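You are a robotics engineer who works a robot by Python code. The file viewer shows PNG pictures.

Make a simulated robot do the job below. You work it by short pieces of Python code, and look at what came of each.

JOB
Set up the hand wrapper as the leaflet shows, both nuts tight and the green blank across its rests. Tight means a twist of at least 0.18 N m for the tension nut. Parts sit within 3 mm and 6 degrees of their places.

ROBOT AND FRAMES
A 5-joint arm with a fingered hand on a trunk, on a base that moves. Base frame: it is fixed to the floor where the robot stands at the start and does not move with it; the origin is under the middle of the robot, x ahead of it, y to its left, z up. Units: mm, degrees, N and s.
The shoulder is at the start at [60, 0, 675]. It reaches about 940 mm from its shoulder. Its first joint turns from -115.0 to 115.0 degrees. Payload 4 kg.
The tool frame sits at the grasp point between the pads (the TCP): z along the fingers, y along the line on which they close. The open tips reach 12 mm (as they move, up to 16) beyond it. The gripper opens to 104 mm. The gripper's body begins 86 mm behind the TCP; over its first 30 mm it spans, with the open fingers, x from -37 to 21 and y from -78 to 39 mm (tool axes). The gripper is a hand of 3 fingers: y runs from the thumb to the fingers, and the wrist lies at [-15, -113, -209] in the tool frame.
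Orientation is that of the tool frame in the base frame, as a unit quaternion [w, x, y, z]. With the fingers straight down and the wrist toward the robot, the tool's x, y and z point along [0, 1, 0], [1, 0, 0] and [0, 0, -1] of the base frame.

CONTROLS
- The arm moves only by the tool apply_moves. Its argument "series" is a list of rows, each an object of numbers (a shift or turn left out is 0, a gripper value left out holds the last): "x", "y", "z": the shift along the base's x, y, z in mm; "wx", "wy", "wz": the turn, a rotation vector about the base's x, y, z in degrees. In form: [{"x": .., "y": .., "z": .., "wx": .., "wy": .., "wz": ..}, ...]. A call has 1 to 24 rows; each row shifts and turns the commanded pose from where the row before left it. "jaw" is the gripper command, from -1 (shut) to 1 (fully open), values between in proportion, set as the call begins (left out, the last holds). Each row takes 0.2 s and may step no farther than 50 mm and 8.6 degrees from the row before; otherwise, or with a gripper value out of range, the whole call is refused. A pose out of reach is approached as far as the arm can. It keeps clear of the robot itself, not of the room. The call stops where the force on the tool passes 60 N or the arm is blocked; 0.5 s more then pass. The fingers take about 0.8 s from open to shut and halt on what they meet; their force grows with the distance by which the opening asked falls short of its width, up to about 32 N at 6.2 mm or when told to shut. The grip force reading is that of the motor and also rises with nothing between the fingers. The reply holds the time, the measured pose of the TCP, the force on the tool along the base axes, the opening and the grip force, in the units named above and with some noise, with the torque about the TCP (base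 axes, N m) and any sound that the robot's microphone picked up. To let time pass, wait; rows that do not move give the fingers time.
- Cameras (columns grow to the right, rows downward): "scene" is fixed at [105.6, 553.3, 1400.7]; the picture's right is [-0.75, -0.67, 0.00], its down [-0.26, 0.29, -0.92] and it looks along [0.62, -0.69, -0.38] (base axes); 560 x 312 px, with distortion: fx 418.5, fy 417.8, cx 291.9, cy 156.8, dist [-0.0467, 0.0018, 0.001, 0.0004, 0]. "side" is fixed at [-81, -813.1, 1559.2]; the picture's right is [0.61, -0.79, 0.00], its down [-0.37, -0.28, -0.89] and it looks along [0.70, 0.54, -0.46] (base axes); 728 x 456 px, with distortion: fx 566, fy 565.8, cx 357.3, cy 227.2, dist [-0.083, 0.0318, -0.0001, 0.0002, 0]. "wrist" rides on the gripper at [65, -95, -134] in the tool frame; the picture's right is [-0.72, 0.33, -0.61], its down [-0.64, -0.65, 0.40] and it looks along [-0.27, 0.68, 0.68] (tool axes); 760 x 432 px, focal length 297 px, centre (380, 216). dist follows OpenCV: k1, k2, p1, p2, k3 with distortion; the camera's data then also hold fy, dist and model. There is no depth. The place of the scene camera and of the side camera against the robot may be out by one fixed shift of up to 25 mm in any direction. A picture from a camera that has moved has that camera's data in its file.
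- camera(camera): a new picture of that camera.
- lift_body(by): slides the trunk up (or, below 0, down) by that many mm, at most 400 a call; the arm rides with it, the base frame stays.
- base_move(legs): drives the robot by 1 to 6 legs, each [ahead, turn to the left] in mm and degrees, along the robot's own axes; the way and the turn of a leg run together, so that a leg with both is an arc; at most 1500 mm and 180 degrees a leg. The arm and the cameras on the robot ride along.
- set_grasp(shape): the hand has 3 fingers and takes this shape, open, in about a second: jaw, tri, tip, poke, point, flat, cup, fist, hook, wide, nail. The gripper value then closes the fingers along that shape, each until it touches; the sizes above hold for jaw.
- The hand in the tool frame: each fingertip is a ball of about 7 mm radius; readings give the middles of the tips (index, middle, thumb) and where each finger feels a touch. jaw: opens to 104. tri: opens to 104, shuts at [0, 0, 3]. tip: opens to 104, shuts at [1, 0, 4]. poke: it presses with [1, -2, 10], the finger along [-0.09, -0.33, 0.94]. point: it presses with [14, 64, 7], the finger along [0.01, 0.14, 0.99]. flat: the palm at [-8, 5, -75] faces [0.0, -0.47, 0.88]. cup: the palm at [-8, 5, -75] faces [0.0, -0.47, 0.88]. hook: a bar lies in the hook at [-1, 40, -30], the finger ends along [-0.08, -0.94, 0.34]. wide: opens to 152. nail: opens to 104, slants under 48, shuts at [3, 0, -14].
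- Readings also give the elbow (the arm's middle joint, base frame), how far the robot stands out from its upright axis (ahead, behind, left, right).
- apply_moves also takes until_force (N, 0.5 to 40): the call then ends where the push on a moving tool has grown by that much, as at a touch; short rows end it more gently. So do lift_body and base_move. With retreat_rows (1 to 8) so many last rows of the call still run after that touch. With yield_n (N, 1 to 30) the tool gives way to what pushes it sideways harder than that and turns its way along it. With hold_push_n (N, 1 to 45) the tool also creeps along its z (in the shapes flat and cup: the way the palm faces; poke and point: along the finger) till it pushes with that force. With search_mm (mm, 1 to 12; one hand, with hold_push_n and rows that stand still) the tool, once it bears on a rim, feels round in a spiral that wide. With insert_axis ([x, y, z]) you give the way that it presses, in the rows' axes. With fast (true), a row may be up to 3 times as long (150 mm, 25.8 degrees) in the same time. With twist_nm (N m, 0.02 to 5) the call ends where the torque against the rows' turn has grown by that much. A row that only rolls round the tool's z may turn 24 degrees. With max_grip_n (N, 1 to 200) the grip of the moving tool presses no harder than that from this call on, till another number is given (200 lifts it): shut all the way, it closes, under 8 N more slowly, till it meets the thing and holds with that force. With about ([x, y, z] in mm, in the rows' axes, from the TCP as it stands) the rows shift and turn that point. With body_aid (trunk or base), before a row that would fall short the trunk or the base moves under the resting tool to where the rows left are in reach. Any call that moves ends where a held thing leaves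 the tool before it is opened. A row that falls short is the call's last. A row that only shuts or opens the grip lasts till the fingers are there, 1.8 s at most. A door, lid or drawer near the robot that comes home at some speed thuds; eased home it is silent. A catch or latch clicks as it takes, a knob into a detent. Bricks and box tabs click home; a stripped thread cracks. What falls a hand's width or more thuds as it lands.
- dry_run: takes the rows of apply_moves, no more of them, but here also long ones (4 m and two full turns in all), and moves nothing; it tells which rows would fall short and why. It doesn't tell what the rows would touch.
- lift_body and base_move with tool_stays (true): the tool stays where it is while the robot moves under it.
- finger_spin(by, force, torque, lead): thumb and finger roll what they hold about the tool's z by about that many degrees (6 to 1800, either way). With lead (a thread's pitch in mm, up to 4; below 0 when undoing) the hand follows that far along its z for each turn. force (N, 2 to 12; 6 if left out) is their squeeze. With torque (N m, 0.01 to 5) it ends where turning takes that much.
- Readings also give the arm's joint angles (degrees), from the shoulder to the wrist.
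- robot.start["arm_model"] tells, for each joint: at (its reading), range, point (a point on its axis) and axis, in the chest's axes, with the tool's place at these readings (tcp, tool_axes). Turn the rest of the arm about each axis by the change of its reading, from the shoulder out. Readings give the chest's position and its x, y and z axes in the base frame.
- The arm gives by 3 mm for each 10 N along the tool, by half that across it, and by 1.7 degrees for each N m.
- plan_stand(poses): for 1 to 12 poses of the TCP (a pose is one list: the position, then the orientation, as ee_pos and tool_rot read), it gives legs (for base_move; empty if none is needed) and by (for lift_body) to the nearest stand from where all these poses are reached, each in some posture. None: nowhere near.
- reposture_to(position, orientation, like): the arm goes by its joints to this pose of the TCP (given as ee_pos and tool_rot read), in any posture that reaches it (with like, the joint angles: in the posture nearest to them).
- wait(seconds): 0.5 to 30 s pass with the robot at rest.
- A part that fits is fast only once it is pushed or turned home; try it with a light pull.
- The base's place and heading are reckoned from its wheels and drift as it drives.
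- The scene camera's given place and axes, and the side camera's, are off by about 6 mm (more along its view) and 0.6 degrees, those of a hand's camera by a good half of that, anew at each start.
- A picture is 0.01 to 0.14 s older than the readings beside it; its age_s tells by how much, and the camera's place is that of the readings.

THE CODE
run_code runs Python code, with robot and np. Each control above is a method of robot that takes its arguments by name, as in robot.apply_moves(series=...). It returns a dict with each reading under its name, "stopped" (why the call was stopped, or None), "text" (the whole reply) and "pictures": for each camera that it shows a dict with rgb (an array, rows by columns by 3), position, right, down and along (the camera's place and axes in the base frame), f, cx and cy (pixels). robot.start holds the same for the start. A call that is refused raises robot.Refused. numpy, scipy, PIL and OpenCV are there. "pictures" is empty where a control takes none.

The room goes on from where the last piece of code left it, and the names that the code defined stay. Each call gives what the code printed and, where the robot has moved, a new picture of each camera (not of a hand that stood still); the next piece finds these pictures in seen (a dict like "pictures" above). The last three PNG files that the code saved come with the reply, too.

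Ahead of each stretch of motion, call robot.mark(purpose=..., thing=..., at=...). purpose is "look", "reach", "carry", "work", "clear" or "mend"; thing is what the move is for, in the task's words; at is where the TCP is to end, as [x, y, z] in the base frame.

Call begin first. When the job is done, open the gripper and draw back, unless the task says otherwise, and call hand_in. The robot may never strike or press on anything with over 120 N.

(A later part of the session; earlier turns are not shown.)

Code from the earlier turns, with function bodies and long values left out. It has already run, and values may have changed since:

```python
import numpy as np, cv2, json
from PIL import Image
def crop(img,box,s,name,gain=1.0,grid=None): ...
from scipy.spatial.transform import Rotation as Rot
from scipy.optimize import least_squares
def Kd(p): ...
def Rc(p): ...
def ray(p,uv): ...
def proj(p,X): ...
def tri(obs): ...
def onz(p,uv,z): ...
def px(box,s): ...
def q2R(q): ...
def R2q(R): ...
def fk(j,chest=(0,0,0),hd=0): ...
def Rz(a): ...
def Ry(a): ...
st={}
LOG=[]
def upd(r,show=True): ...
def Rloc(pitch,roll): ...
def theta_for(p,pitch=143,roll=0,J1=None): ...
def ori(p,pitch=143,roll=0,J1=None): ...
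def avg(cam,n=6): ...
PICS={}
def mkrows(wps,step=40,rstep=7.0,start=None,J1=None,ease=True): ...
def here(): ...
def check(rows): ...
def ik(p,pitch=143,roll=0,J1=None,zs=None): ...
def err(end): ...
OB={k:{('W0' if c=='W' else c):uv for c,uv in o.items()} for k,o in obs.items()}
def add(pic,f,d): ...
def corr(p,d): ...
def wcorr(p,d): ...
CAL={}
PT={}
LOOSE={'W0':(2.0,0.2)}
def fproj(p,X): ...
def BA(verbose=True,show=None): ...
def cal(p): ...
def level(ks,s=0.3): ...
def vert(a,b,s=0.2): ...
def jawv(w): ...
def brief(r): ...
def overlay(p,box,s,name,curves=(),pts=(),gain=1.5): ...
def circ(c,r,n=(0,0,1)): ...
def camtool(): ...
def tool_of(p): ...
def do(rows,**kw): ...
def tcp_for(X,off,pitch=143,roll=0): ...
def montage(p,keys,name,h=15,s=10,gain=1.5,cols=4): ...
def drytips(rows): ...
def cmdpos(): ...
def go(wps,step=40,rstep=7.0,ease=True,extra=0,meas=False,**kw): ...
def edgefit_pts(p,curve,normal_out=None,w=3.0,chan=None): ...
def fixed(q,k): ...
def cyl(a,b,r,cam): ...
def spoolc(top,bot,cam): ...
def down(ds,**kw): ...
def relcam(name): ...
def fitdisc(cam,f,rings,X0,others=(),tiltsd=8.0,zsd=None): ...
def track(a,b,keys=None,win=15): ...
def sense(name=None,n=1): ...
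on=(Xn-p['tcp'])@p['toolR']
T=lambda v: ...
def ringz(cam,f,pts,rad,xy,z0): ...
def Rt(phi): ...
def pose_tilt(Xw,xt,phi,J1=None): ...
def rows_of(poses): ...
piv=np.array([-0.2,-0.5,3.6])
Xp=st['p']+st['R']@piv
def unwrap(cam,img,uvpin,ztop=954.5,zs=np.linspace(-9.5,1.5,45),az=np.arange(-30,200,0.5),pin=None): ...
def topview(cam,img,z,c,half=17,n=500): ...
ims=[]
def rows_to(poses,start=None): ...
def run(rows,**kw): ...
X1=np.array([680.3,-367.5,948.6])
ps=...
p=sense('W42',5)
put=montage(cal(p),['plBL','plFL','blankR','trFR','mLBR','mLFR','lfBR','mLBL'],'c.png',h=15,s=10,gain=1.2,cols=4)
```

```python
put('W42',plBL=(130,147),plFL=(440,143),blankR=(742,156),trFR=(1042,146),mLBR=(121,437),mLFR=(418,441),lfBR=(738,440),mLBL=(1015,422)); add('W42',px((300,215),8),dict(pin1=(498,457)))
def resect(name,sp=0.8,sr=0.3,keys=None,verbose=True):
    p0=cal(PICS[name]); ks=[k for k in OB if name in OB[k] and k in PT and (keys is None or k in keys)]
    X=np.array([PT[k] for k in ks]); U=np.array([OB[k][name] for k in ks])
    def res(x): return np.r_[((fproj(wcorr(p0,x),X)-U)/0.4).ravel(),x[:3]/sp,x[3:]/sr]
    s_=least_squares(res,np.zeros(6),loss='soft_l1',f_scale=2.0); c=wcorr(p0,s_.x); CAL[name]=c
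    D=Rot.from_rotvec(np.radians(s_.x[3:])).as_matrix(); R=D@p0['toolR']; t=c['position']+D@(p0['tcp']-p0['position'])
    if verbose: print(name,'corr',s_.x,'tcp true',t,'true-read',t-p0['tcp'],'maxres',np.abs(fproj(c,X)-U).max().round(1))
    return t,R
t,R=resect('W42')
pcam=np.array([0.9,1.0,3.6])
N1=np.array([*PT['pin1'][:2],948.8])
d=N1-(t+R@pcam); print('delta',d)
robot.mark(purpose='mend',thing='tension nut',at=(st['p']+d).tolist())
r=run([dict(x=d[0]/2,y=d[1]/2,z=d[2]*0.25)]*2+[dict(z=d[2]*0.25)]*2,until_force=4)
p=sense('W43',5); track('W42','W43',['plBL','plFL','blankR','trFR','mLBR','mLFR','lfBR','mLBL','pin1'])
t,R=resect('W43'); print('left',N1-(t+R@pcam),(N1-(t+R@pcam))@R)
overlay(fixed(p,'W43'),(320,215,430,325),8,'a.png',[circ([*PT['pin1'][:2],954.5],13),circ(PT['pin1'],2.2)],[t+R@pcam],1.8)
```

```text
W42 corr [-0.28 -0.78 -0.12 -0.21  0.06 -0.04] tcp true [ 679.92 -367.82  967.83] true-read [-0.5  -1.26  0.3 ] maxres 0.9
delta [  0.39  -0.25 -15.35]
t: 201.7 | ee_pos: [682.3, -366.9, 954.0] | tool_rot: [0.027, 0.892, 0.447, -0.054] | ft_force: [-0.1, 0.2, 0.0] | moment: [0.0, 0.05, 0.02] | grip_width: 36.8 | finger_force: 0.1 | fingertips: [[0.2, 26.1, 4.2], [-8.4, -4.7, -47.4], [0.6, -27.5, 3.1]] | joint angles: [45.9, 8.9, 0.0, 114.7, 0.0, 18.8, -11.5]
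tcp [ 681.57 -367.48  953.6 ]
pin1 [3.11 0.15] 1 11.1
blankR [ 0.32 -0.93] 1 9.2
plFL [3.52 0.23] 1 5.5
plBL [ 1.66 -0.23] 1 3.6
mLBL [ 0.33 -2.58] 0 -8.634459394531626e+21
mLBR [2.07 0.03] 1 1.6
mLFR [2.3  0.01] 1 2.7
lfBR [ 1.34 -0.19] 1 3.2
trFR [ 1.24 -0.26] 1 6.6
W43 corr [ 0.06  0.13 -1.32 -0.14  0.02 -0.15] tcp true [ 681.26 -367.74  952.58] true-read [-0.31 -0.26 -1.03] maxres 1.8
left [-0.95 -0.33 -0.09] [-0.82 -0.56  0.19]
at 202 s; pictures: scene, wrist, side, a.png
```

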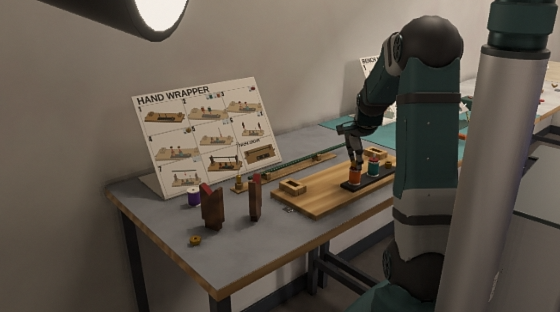

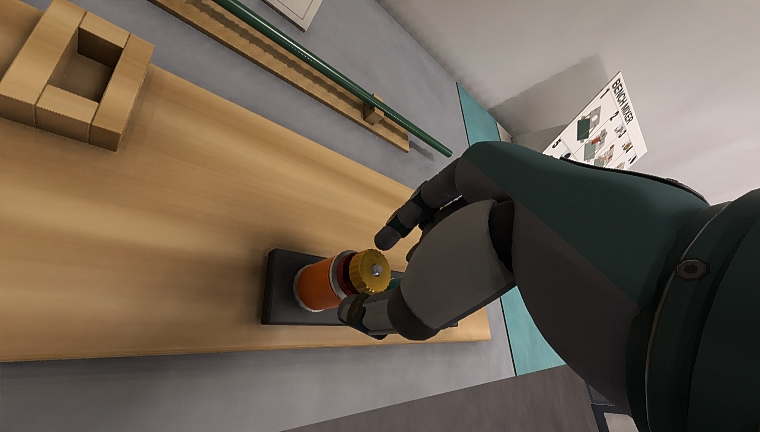

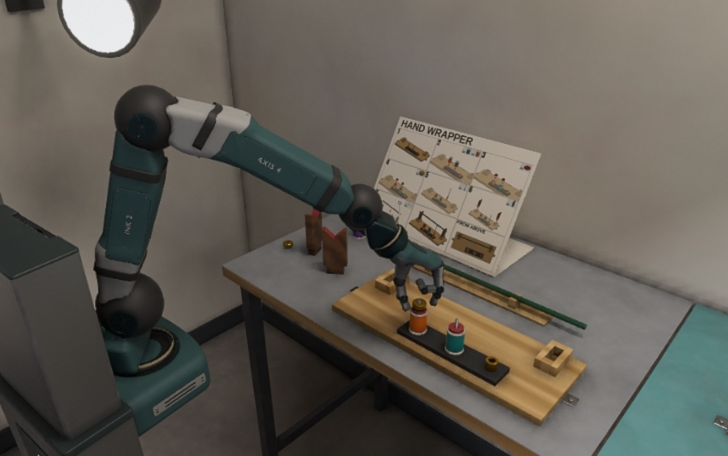

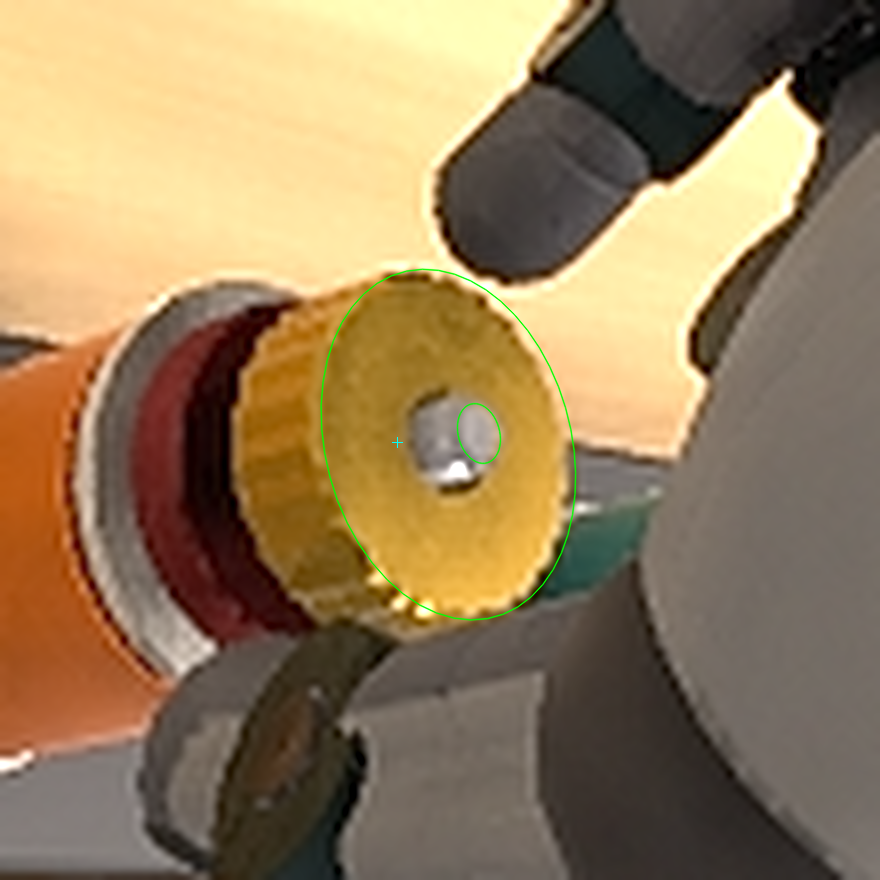

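```python
robot.mark(purpose='work',thing='tension nut',at=st['p'].tolist())
r=do([dict(x=-0.3,y=-0.2),dict(x=0.0),dict(x=0.0)],jaw=-1,max_grip_n=200)
SEQ=[sense('T0',4)]
phi=-7.0; Xq=st['p']+st['R']@piv
def tstep(dphi,n=2,dz=0.0,tw=0.15):
    global phi
    fam=[pose_tilt(Xq+[0,0,dz*i/n],piv,phi+dphi*i/n) for i in range(n+1)]
    r=robot.apply_moves(series=rows_of([q[:2] for q in fam]),twist_nm=tw); upd(r,False); p=sense('T%d'%len(SEQ),4); SEQ.append(p); phi+=dphi
    yaw=np.degrees(np.arctan2(st['R'][1,1],st['R'][0,1]))
    print('phi',phi,'yaw %.1f'%yaw,'M',r['moment'],'F',r['ft_force'],'grip',r['finger_force'],r['grip_width'],'piv',st['p']+st['R']@piv,'tips',r['fingertips'][0],r['fingertips'][2],'touch',r.get('touch'),r['stopped'])
    return r
for i in range(3):
    r=tstep(3.0)
    if r['stopped'] or r['moment'][2]>0.25: break
def knurl(seq,pin,name='a.png',az=np.arange(20,130,0.25)):
    ims=[]
    for q in seq:
        c=cal(q); im,_=unwrap(c,q['f32'],fproj(c,pin),az=az,pin=pin,zs=np.linspace(-10,2,40))
        im=np.clip(cv2.resize(im,None,fx=2,fy=4,interpolation=cv2.INTER_CUBIC)*2.2,0,255).astype(np.uint8).copy()
        for a in range(int(az[0]),int(az[-1]),10): X=int((a-az[0])*8); cv2.line(im,(X,0),(X,10),(0,255,255),1); cv2.putText(im,str(a),(X-10,24),0,0.4,(0,255,255),1)
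        cr=np.clip(cv2.resize(q['f32'][240:300,340:410],(187,160),interpolation=cv2.INTER_LANCZOS4)*1.8,0,255).astype(np.uint8)
        ims.append(np.hstack([im,cr]))
    Image.fromarray(np.vstack(ims)).save(name)
knurl(SEQ,PT['pin1'])
```

```text
t: 203.6 | ee_pos: [682.6, -366.7, 953.5] | tool_rot: [0.027, 0.892, 0.448, -0.054] | ft_force: [0.7, 0.5, 0.3] | mean force: [0.79, 0.17, -0.39] | moment: [0.01, 0.0, 0.03] | grip_width: 17.8 | finger_force: 32.5 | fingertips: [[0.0, 15.2, 3.1], [-7.8, -2.9, -54.7], [-0.7, -18.3, 3.6]] | touch: [[-0.5, 11.7, 2.9], -, [-0.2, -13.7, 3.1]] | joint angles: [45.9, 9.0, 0.0, 114.7, 0.0, 18.7, -11.5]
tcp [ 681.87 -367.27  953.16]
phi -4.0 yaw -40.9 M [0.05, -0.03, 0.13] F [1.5, 1.8, 0.1] grip 32.1 17.8 piv [ 680.99 -367.99  949.39] tips [1.4, 15.4, 2.7] [-2.4, -18.1, 2.0] touch [[0.1, 11.7, 5.0], None, [-1.2, -14.4, 2.1]] None
phi -1.0 yaw -45.1 M [-0.03, -0.02, 0.2] F [1.9, 1.8, 0.0] grip 31.7 17.3 piv [ 680.58 -367.24  949.75] tips [0.9, 14.6, 3.8] [-2.4, -18.1, 2.0] touch [[0.8, 12.7, 4.1], None, [-0.6, -14.5, 2.1]] None
phi 2.0 yaw -49.9 M [-0.02, -0.02, 0.11] F [-4.6, -2.2, 0.4] grip 32.2 17.5 piv [ 677.66 -369.24  950.07] tips [0.9, 14.6, 3.8] [-0.9, -18.8, 2.4] touch [[0.9, 11.0, 3.7], None, [2.4, -12.8, 2.2]] None
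at 206 s; pictures: scene, wrist, side, a.png
```

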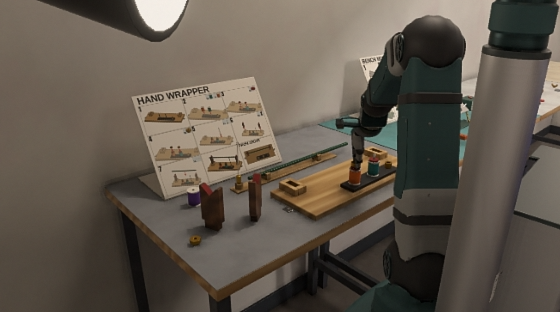

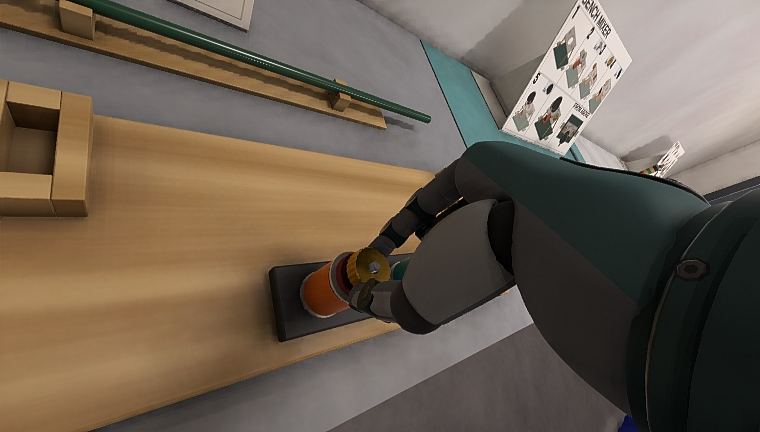

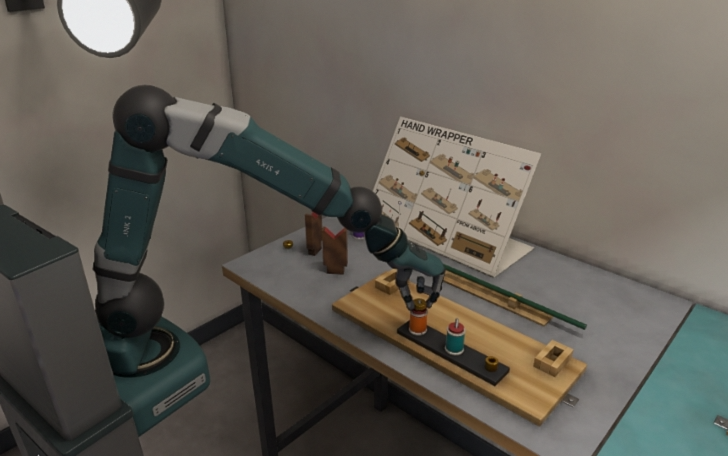

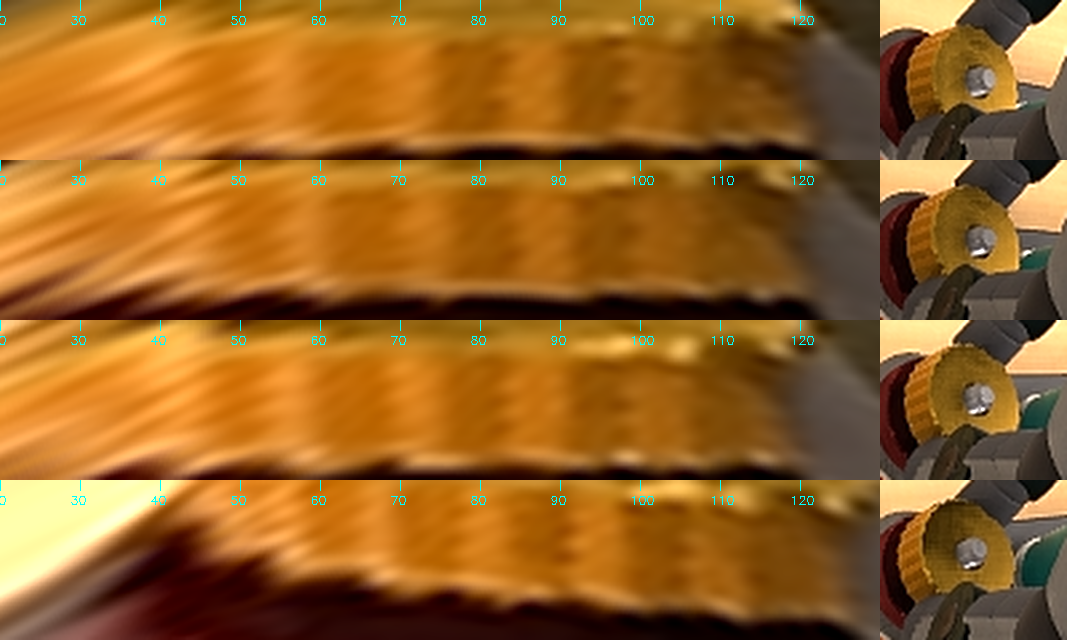

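```python
for q in SEQ: print(tool_of(dict(q,position=q['raw'][0],right=q['raw'][1][:,0],down=q['raw'][1][:,1],along=q['raw'][1][:,2]))[0],q['tcp'],q['sd'])
print(LOG[-1])
p=sense('T4',5); print(st['p'],p['sd'],cmdpos())
overlay(cal(p),(320,215,430,325),8,'a.png',[circ([*PT['pin1'][:2],954.5],13),circ(PT['pin1'],2.2)],[],1.8)
put=montage(cal(p),['plBL','plFL','blankR','trFR','mLBR','mLFR','lfBR','pin1'],'c.png',h=15,s=10,gain=1.2,cols=4)
```

```text
[ 681.39 -367.65  952.94] [ 681.87 -367.27  953.16] [0. 0. 0.]
[ 681.24 -368.67  952.62] [ 681.66 -367.96  952.97] [0. 0. 0.]
[ 680.47 -367.71  953.18] [ 681.12 -367.39  953.35] [0. 0. 0.]
[ 677.71 -369.93  952.99] [ 678.03 -369.56  953.67] [0. 0. 0.]
t: 206.4
ee_pos: [678.5, -369.0, 954.7]
tool_rot: [-0.003, 0.939, 0.344, 0.017]
ft_force: [-4.6, -2.2, 0.4]
moment: [-0.02, -0.02, 0.11]
grip_width: 17.5
finger_force: 32.2
shape: tip
fingertips: [[0.9, 14.6, 3.8], [-7.7, -2.1, -57.9], [-0.9, -18.8, 2.4]]
touch: [[0.9, 11.0, 3.7], -, [2.4, -12.8, 2.2]]
joint angles: [47.2, 8.7, 0.0, 115.3, 0.0, 18.6, 3.2]
elbow: [377.3, -64.1, 1327.5]
joints allow a turn about the tool's z of: [0.0, 0.0]
trunk travel left (down, up): [-511.0, 479.0]
robot x, y, heading: [253.4, -0.4, -0.3]
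stands out: [463.0, 286.0, 326.0, 417.0]
chest position: [254.4, 0.2, 998.4]
chest axes: [[1.0, -0.0014, 0.0008], [0.0014, 1.0, 0.0006], [-0.0008, -0.0006, 1.0]]
[ 678.03 -369.56  953.67] [0. 0. 0.] [ 680.93 -368.58  952.8 ]
at 206 s; pictures: scene, wrist, side, a.png, c.png
```

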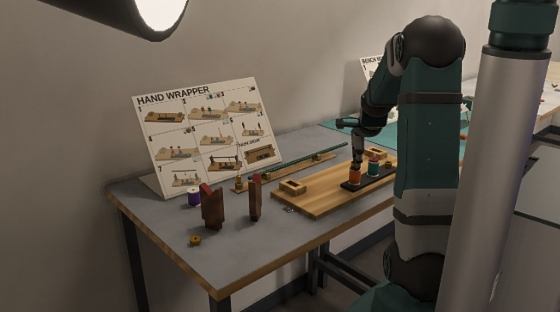

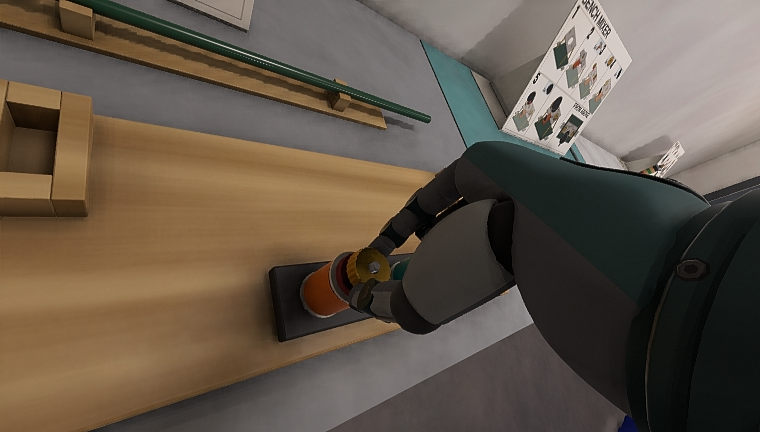

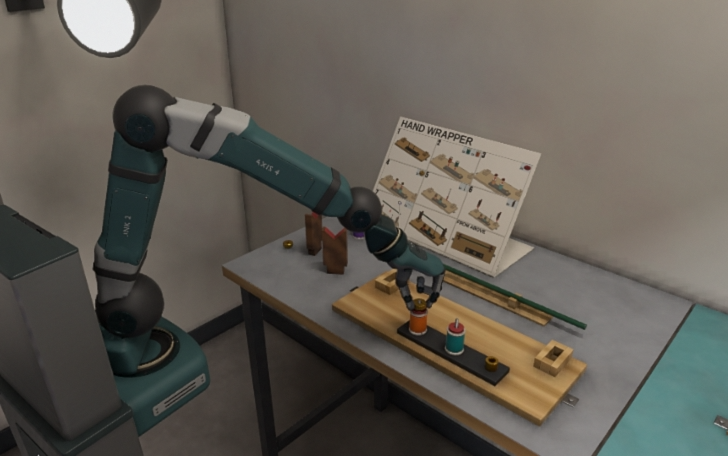

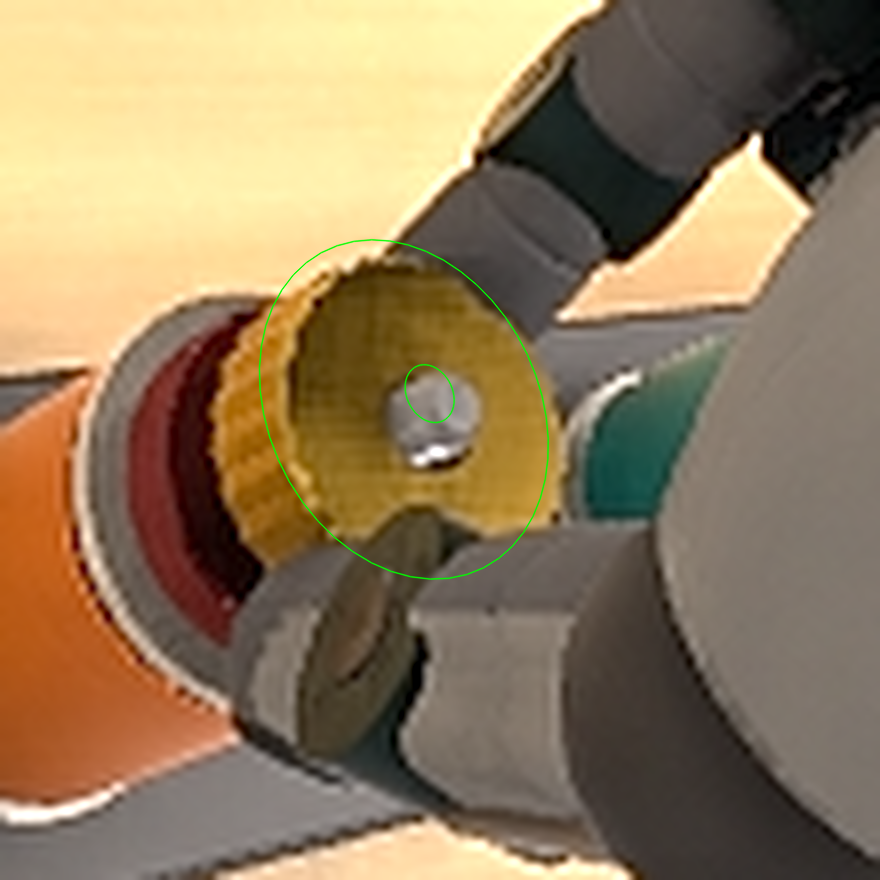

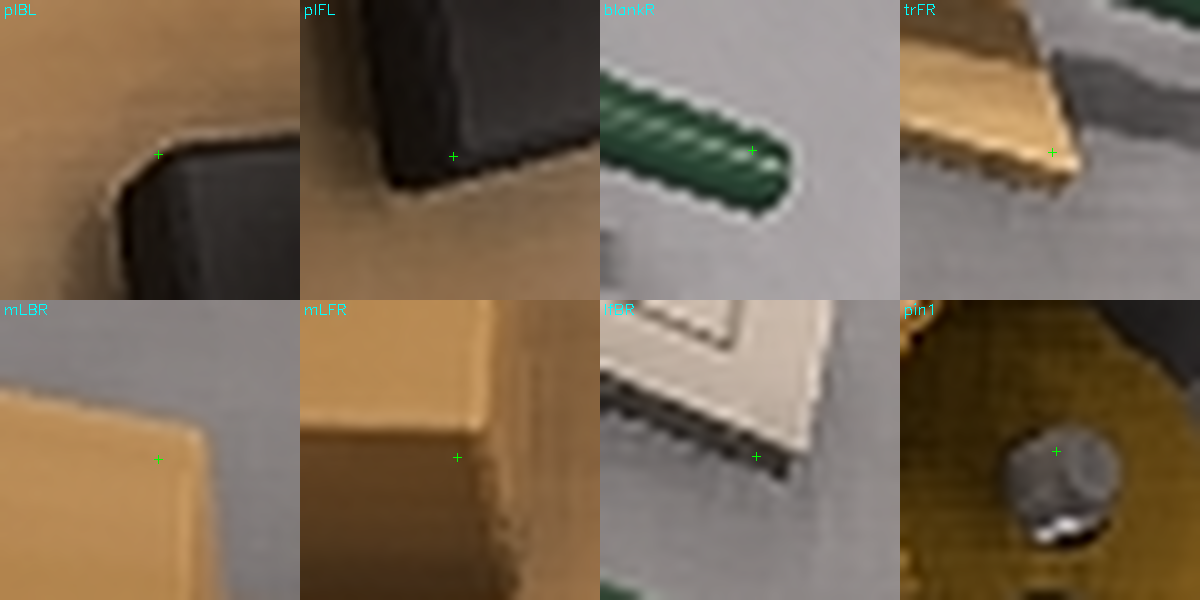

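```python
robot.mark(purpose='clear',thing='tension nut',at=[683,-362,990])
r=do([dict(x=0.0)],jaw=jawv(44))
g=tcp_for([PT['n2'][0],PT['n2'][1],903],(1.0,0.3,0)); print(g)
robot.mark(purpose='reach',thing='tension nut',at=g.tolist())
go([(681,-367,980),(690,-230,995),(695,-70,965),(715,55,950),(775,92,930),g],step=40)
p=sense('W44',6); pc=cal(p); T=lambda v:p['tcp']+p['toolR']@np.array(v,float)
overlay(pc,(300,220,420,340),7,'a.png',[circ(PT['n2'],r_) for r_ in (13,3.3)],[],2.0)
print(st['r']['chest position'],st['r']['chest axes'])
```

```text
t: 208.7 | ee_pos: [680.8, -367.8, 952.4] | tool_rot: [-0.004, 0.939, 0.343, 0.018] | ft_force: [-0.6, -0.4, -0.1] | mean force: [-1.14, -0.87, -0.04] | moment: [-0.03, -0.02, -0.04] | grip_width: 44.6 | finger_force: 0.0 | fingertips: [[0.5, 29.1, 3.8], [-9.4, -4.1, -47.5], [0.1, -29.4, 2.1]] | joint angles: [47.1, 8.7, 0.0, 115.3, 0.0, 18.6, 3.4]
tcp [ 679.55 -368.53  952.81]
[805.64  94.76 903.  ]
t: 212.7 | ee_pos: [804.5, 96.4, 905.0] | tool_rot: [0.002, 0.647, 0.762, 0.0] | ft_force: [1.1, 0.2, 0.0] | moment: [0.04, -0.01, 0.05] | grip_width: 44.6 | finger_force: 0.0 | fingertips: [[0.5, 29.1, 3.8], [-9.4, -4.1, -47.5], [0.1, -29.4, 2.1]] | joint angles: [-9.3, 10.4, 0.0, 122.1, 0.0, 10.4, -0.1]
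tcp [804.04  95.19 904.49] pos err [-1.6   0.43  1.49] rot err [-0.11 -0.13  0.14]
[254.8, 0.9, 998.1] [[1.0, -0.0004, -0.0001], [0.0004, 1.0, -0.0001], [0.0001, 0.0001, 1.0]]
at 213 s; pictures: scene, wrist, side, a.png
```

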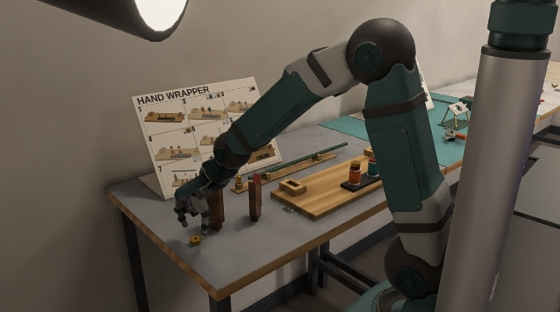

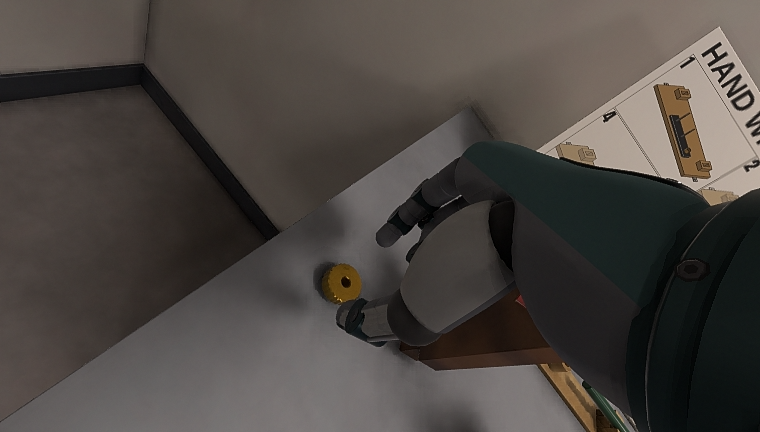

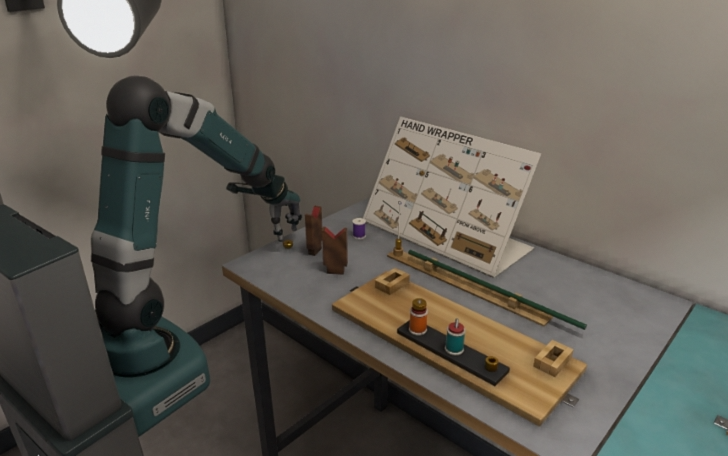

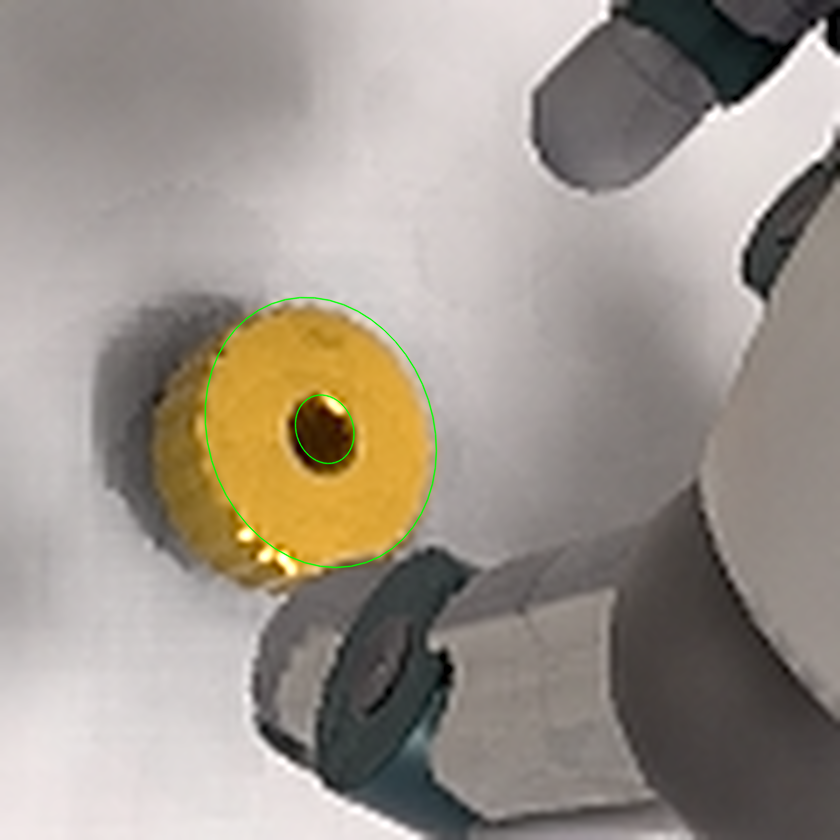

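```python
X=onz(pc,px((300,220),7)(322,435),873.3); print(X)
g=tcp_for([X[0],X[1],873.6],(0.9,0.6,0)); print(g)
robot.mark(purpose='reach',thing='tension nut',at=g.tolist())
r=go([g+[0,0,14],g],step=8,until_force=3)
p=sense('W45',3); pc=cal(p)
# check the nut is still there: brass colour round the expected spot
u=fproj(pc,X-[0,0,0]); patch=p['f32'][int(u[1])-14:int(u[1])+14,int(u[0])-10:int(u[0])+10].reshape(-1,3).mean(0); print(patch,(X-p['tcp'])@p['toolR'])
overlay(pc,(320,210,440,340),6,'b.png',[circ(X,r_) for r_ in (13,3.3)],[],2.0)
assert patch[0]>2.5*patch[2]
r=do([dict(x=0.0)]*2,jaw=-1,max_grip_n=8)
assert 15<r['grip_width']<28
robot.mark(purpose='carry',thing='tension nut',at=[798,94,905])
r=do([dict(z=8.0)]*2+[dict(z=8.0,x=-3)]*2)
p=sense('W46',5); pc=cal(p); T=lambda v:p['tcp']+p['toolR']@np.array(v,float)
overlay(pc,(330,225,420,315),10,'a.png',[circ(T(on),13),circ(T(on),3.3),circ(T(on+[0,0,8.5]),13)],[],2.0)
```

```text
[805.06  95.62 873.3 ]
[804.61  94.63 873.6 ]
t: 214.5 | ee_pos: [804.6, 94.8, 874.4] | tool_rot: [-0.003, 0.647, 0.762, -0.005] | ft_force: [-0.4, -0.3, -0.3] | moment: [0.0, 0.0, 0.0] | grip_width: 44.6 | finger_force: 0.0 | fingertips: [[0.5, 29.1, 3.8], [-9.4, -4.1, -47.5], [0.1, -29.4, 2.1]] | joint angles: [-9.2, 13.9, 0.0, 123.2, 0.0, 6.4, -0.1]
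tcp [804.24  94.27 873.9 ] pos err [-0.37 -0.37  0.3 ] rot err [-0.27  0.59  0.06]
[63.8  43.52  9.95] [1.21 1.03 0.59]
t: 216.6 | ee_pos: [804.8, 94.8, 874.6] | tool_rot: [-0.003, 0.647, 0.762, -0.005] | ft_force: [0.1, -0.5, 0.0] | mean force: [0.09, 0.01, -0.06] | moment: [0.02, 0.0, -0.01] | grip_width: 20.5 | finger_force: 8.4 | fingertips: [[0.2, 14.3, 4.2], [-8.4, -2.3, -53.7], [-0.3, -20.3, 3.6]] | touch: [[0.5, 11.6, 4.0], -, [-0.3, -14.6, 2.7]] | joint angles: [-9.2, 13.9, 0.0, 123.2, 0.0, 6.4, -0.1]
tcp [804.37  94.27 874.14]
t: 218.0 | ee_pos: [797.9, 95.5, 906.1] | tool_rot: [-0.004, 0.647, 0.762, -0.004] | ft_force: [-0.6, 0.5, -0.4] | moment: [-0.02, 0.01, 0.02] | grip_width: 19.2 | finger_force: 7.8 | fingertips: [[0.2, 14.3, 4.2], [-8.7, -2.6, -59.3], [-0.3, -20.3, 3.6]] | touch: [[0.6, 9.7, 3.3], -, [0.1, -15.1, 3.0]] | joint angles: [-9.3, 9.5, 0.0, 122.7, 0.0, 11.4, 0.0]
tcp [797.9   94.83 906.29]
at 218 s; pictures: scene, wrist, side, b.png, a.png
```

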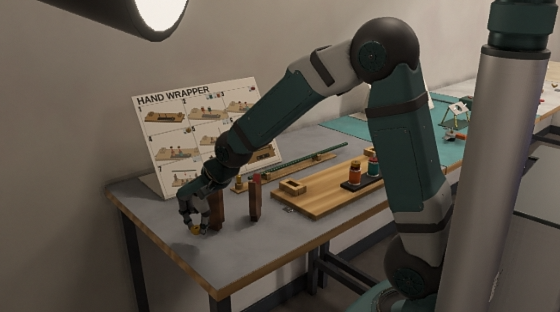

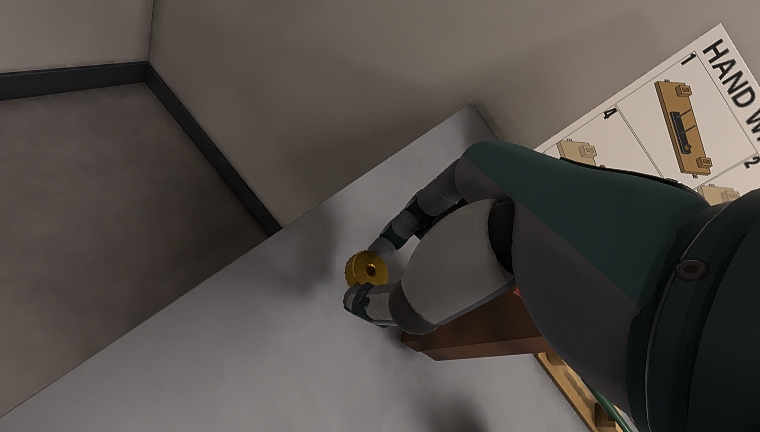

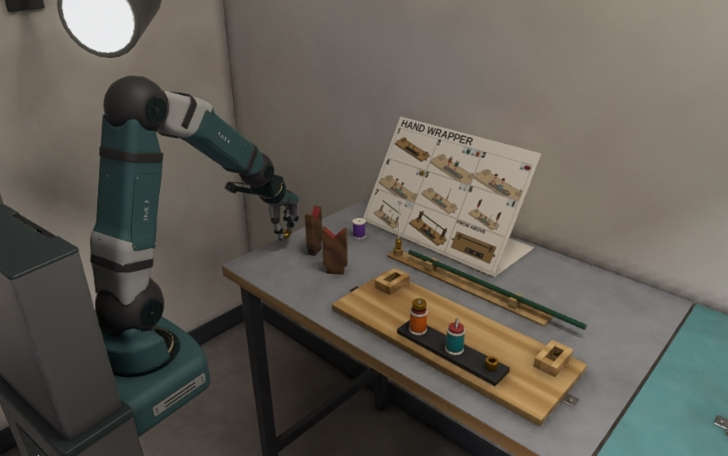

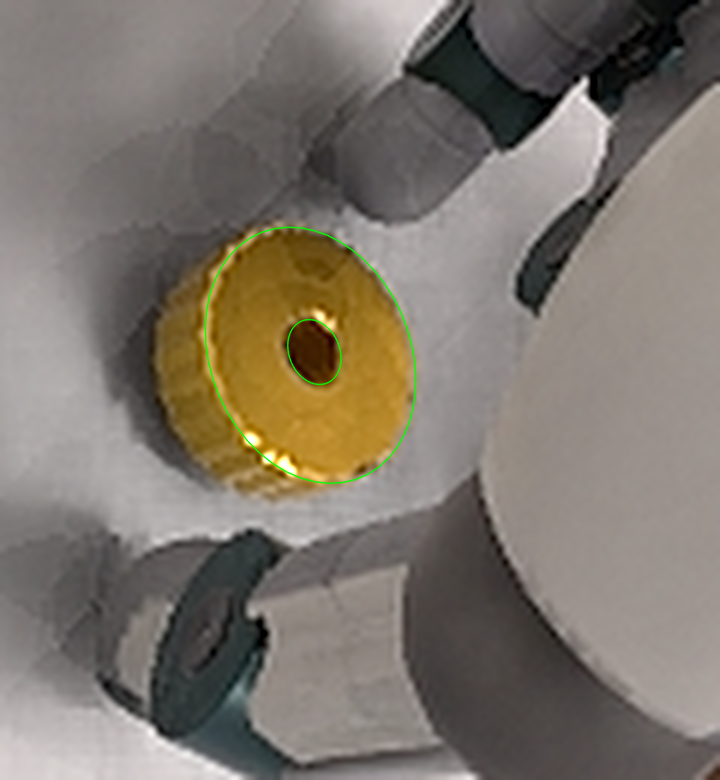

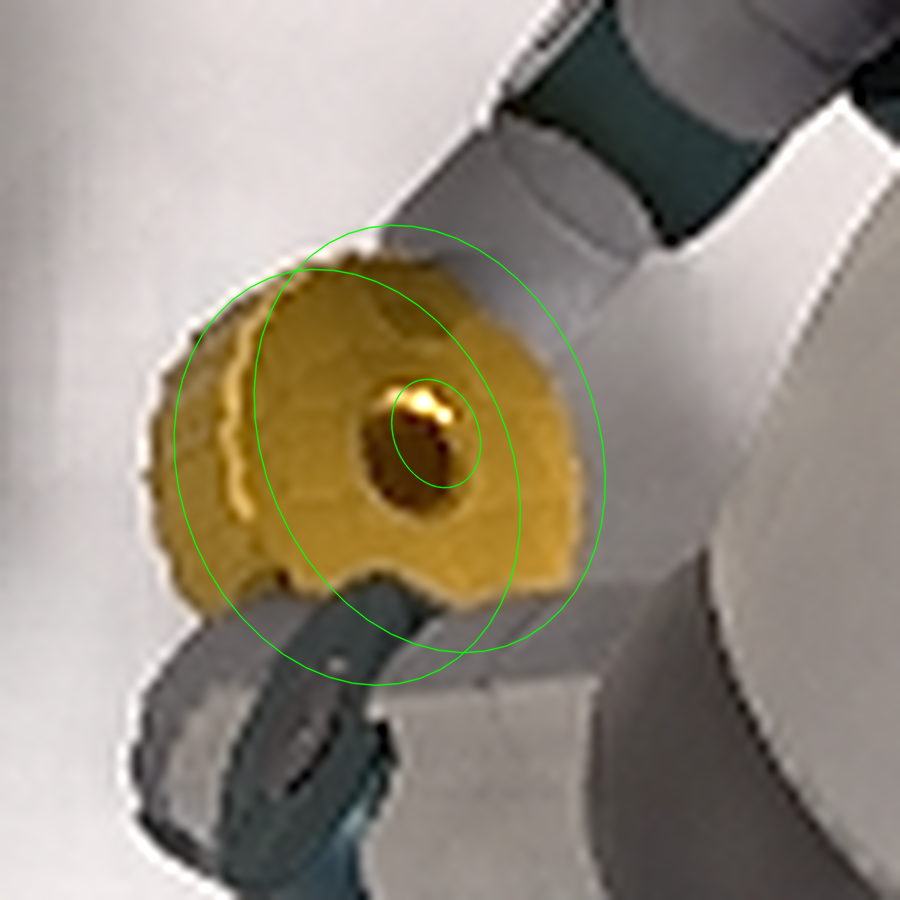

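```python
Xn=onz(pc,px((330,225),10)(411,460),p['tcp'][2]-0.7); on2=(Xn-p['tcp'])@p['toolR']; print(on2)
g=tcp_for(PT['pin2']+[0,0,24],on2+[0,0,13.3]); print(g)
robot.mark(purpose='carry',thing='tension nut',at=g.tolist())
go([(765,90,932),(712,50,952),(694,-70,966),(690,-240,1003),(680,-380,1005),g],step=34)
p=sense('W47',8); pc=cal(p); T=lambda v:p['tcp']+p['toolR']@np.array(v,float)
overlay(pc,(290,225,410,335),10,'a.png',[circ(PT['pin2'],3)],[],1.8)
S3=avg('side',10); s=fixed(S3,'S')
overlay(s,(435,286,485,336),18,'b.png',[circ(T(on2),13),circ(T(on2+[0,0,8.3]),13),circ(T(on2+[0,0,13.3]),8)],[PT['pin2']],1.5)
put=montage(pc,['plBL','plFL','blankR','trFR','pin1','lfBR'],'c.png',h=15,s=10,gain=1.2,cols=3)
```

```text
[ 1.25 -0.83  0.71]
[ 672.46 -453.88  995.24]
t: 223.0 | ee_pos: [670.3, -453.6, 995.8] | tool_rot: [0.002, 0.949, 0.316, 0.0] | ft_force: [-1.0, -0.3, -0.4] | moment: [0.02, 0.0, -0.02] | grip_width: 19.2 | finger_force: 8.0 | fingertips: [[0.2, 14.3, 4.2], [-8.7, -2.6, -59.3], [-0.3, -20.3, 3.6]] | touch: [[-0.2, 9.2, 4.2], -, [0.6, -15.0, 3.1]] | joint angles: [53.3, 15.1, 0.0, 99.4, 0.0, 28.3, -0.2]
tcp [ 671.18 -453.55  995.62] pos err [-1.28  0.34  0.38] rot err [-0.18  0.02  0.05]
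at 223 s; pictures: scene, wrist, side, a.png, b.png, c.png
```

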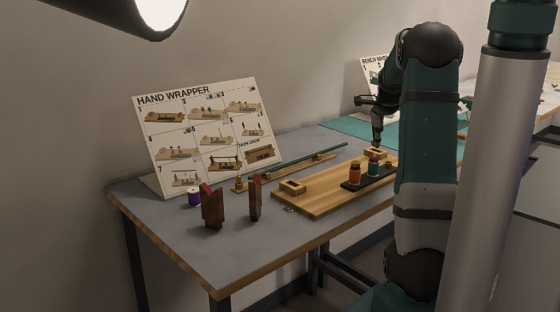

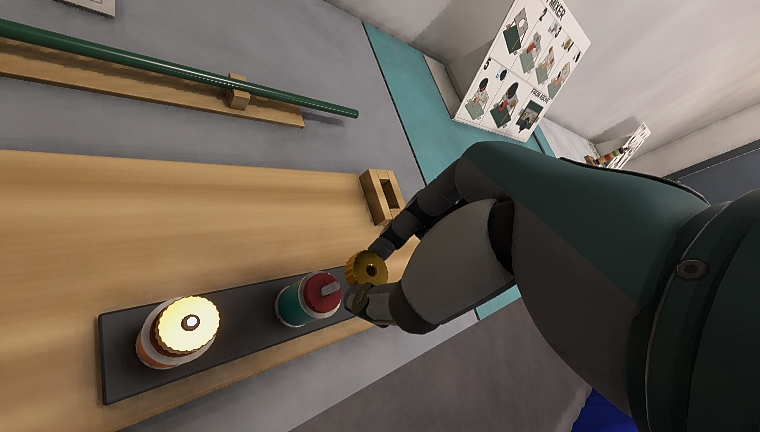

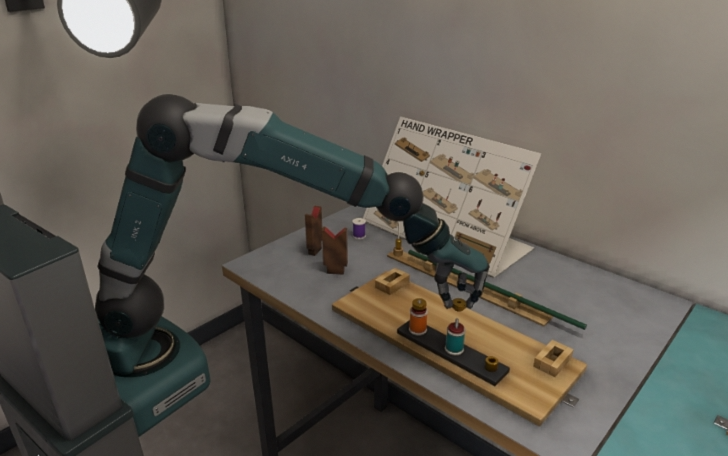

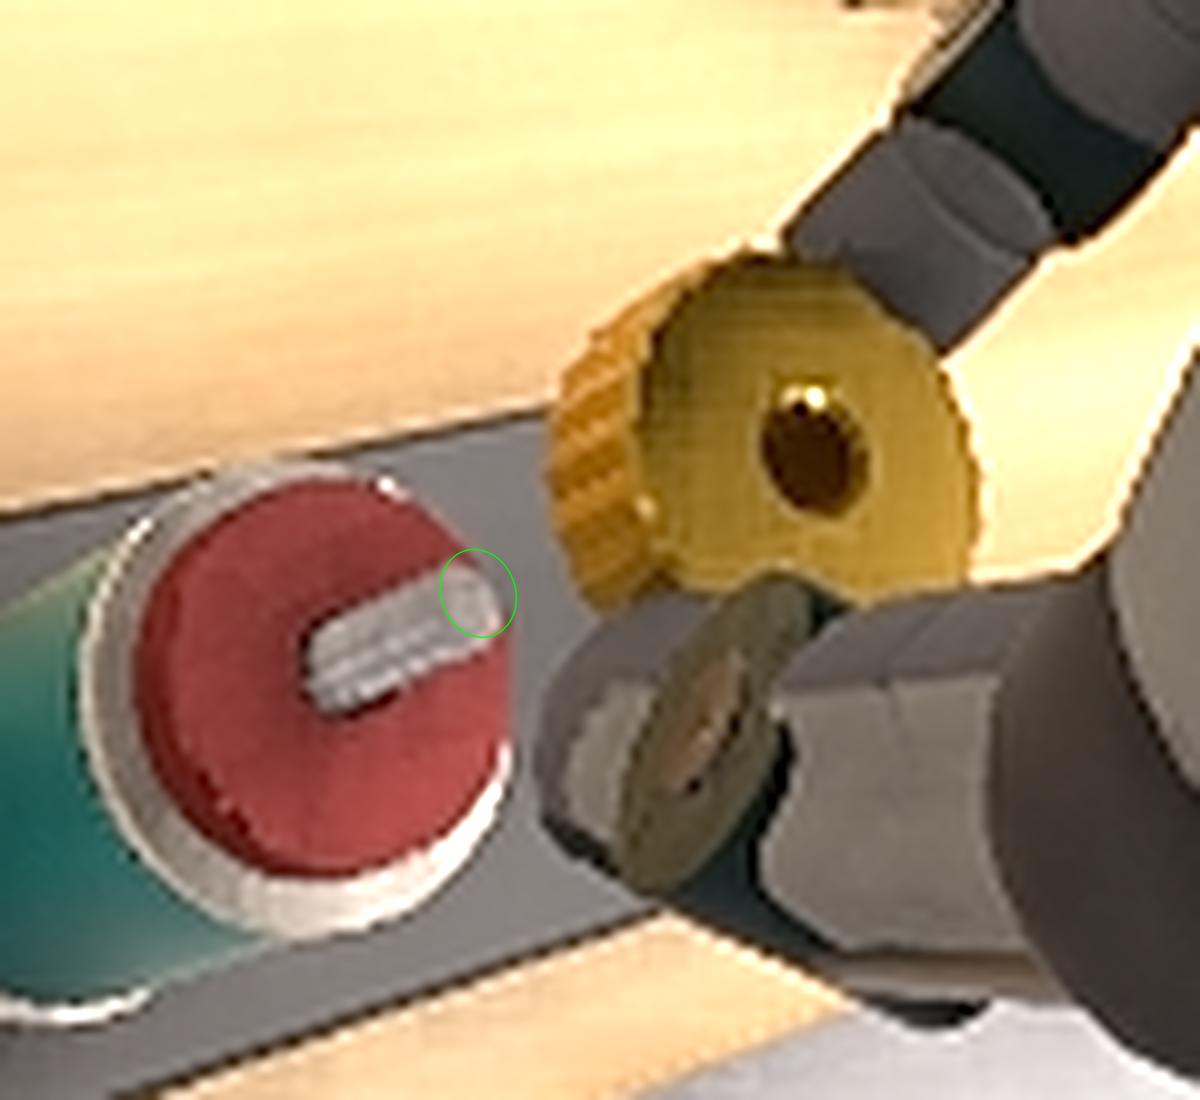

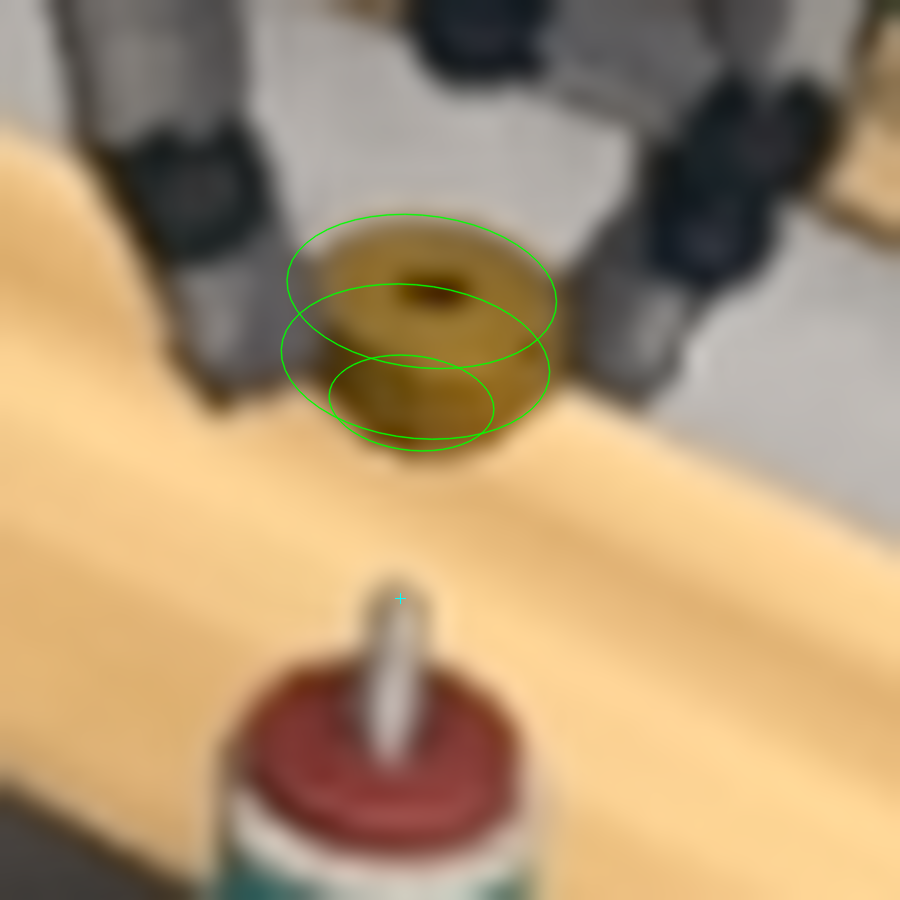

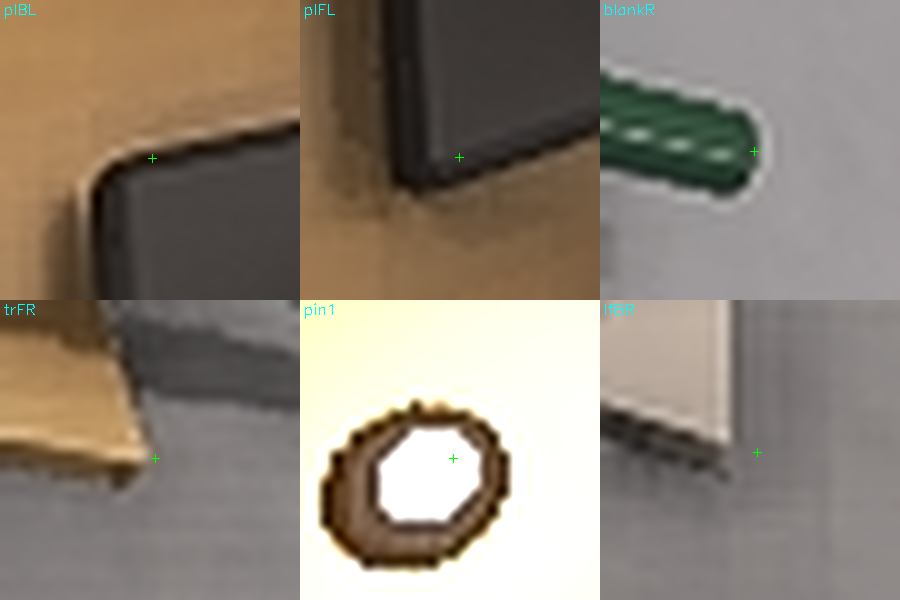

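```python
f=px((290,225),10)
put('W47',plBL=(127,176),plFL=(432,171),blankR=(744,154),trFR=(147,460),pin1=(428,474),lfBR=(733,450)); add('W47',f,dict(pin2=(467,605)))
LOOSE['W47']=(0.8,0.25); t,R=resect('W47')
rings=[(13,0,[(710,267),(765,254),(830,272),(935,360),(965,430),(980,500),(972,570),(658,345),(640,425),(650,515)]),(13,8.5,[(592,345),(560,400),(549,465),(558,545),(585,605)]),(3.4,0,[(762,445),(805,398),(862,455),(828,518)])]
cn,ax=fitdisc(CAL['W47'],f,rings,T(on2),[(CAL['S'],px((435,286),18)(434,291))],zsd=0.7)
ax2=ax+np.array([0,0,1.0])*0.6; ax2/=np.linalg.norm(ax2)
nb=cn-13.3*ax2; d=PT['pin2']-nb; print(cn,ax,d)
c=CAL['W47']; nb_c=(nb-c['position'])@Rc(c); nt_c=(cn-c['position'])@Rc(c)
tg=st['p']+d+[0,-0.1,3]
robot.mark(purpose='carry',thing='tension nut',at=[tg[0],tg[1],958])
r=go([tg+[0,0,8],tg],step=7,meas=True)
p=sense('W48',8); LOOSE['W48']=(0.8,0.25)
track('W47','W48',['plBL','plFL','blankR','trFR','pin1'])
resect('W48')
c=CAL['W48']; NB=c['position']+Rc(c)@nb_c; NT=c['position']+Rc(c)@nt_c; print('nut bottom - pin',NB-PT['pin2'])
S3=avg('side',10); s=fixed(S3,'S')
overlay(s,(438,296,478,336),20,'b.png',[circ(NT,13),circ(NB,8)]+cyl(PT['pin2'],PT['pin2']-[0,0,17],3,s),[NT],1.5)
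overlay(fixed(p,'W48'),(300,225,410,325),9,'a.png',[circ(NT,13),circ(PT['pin2']-[0,0,17],3)]+cyl(PT['pin2'],PT['pin2']-[0,0,17],3,c),[],1.8)
```

```text
W47 corr [ 0.46 -0.76  0.17 -0.1   0.03 -0.06] tcp true [ 671.44 -454.53  995.99] true-read [ 0.26 -0.99  0.36] maxres 0.6
fit [ 671.74 -453.34  995.17    1.57   -0.36] sd [0.15 0.27 0.32 0.73 1.7 ] rms 1.0527578255116297
[ 671.74 -453.34  995.17] [-0.01 -0.03  1.  ] [  1.16   0.64 -24.65]
t: 224.3 | ee_pos: [672.0, -452.7, 974.1] | tool_rot: [0.002, 0.949, 0.316, 0.0] | ft_force: [0.0, -0.9, -0.4] | moment: [-0.01, -0.02, -0.01] | grip_width: 19.2 | finger_force: 8.0 | fingertips: [[0.2, 14.3, 4.2], [-8.7, -2.6, -59.3], [-0.3, -20.3, 3.6]] | touch: [[-0.2, 10.1, 4.4], -, [-0.2, -14.4, 3.2]] | joint angles: [53.2, 16.4, 0.0, 101.1, 0.0, 25.2, -0.1]
tcp [ 671.48 -453.72  974.36] pos err [-0.86 -0.71  0.39] rot err [-0.31 -0.03  0.04]
pin1 [1.1  0.81] 1 25.2
blankR [0.44 0.39] 1 3.5
plFL [1.43 0.29] 1 4.7
plBL [1.3  0.82] 1 3.2
trFR [0.16 0.33] 1 3.3
W48 corr [ 0.65 -0.59  0.68  0.   -0.01 -0.05] tcp true [ 672.06 -454.31  975.04] true-read [ 0.57 -0.59  0.68] maxres 0.7
nut bottom - pin [-0.52 -0.42  3.71]
at 224 s; pictures: scene, wrist, side, b.png, a.png
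```

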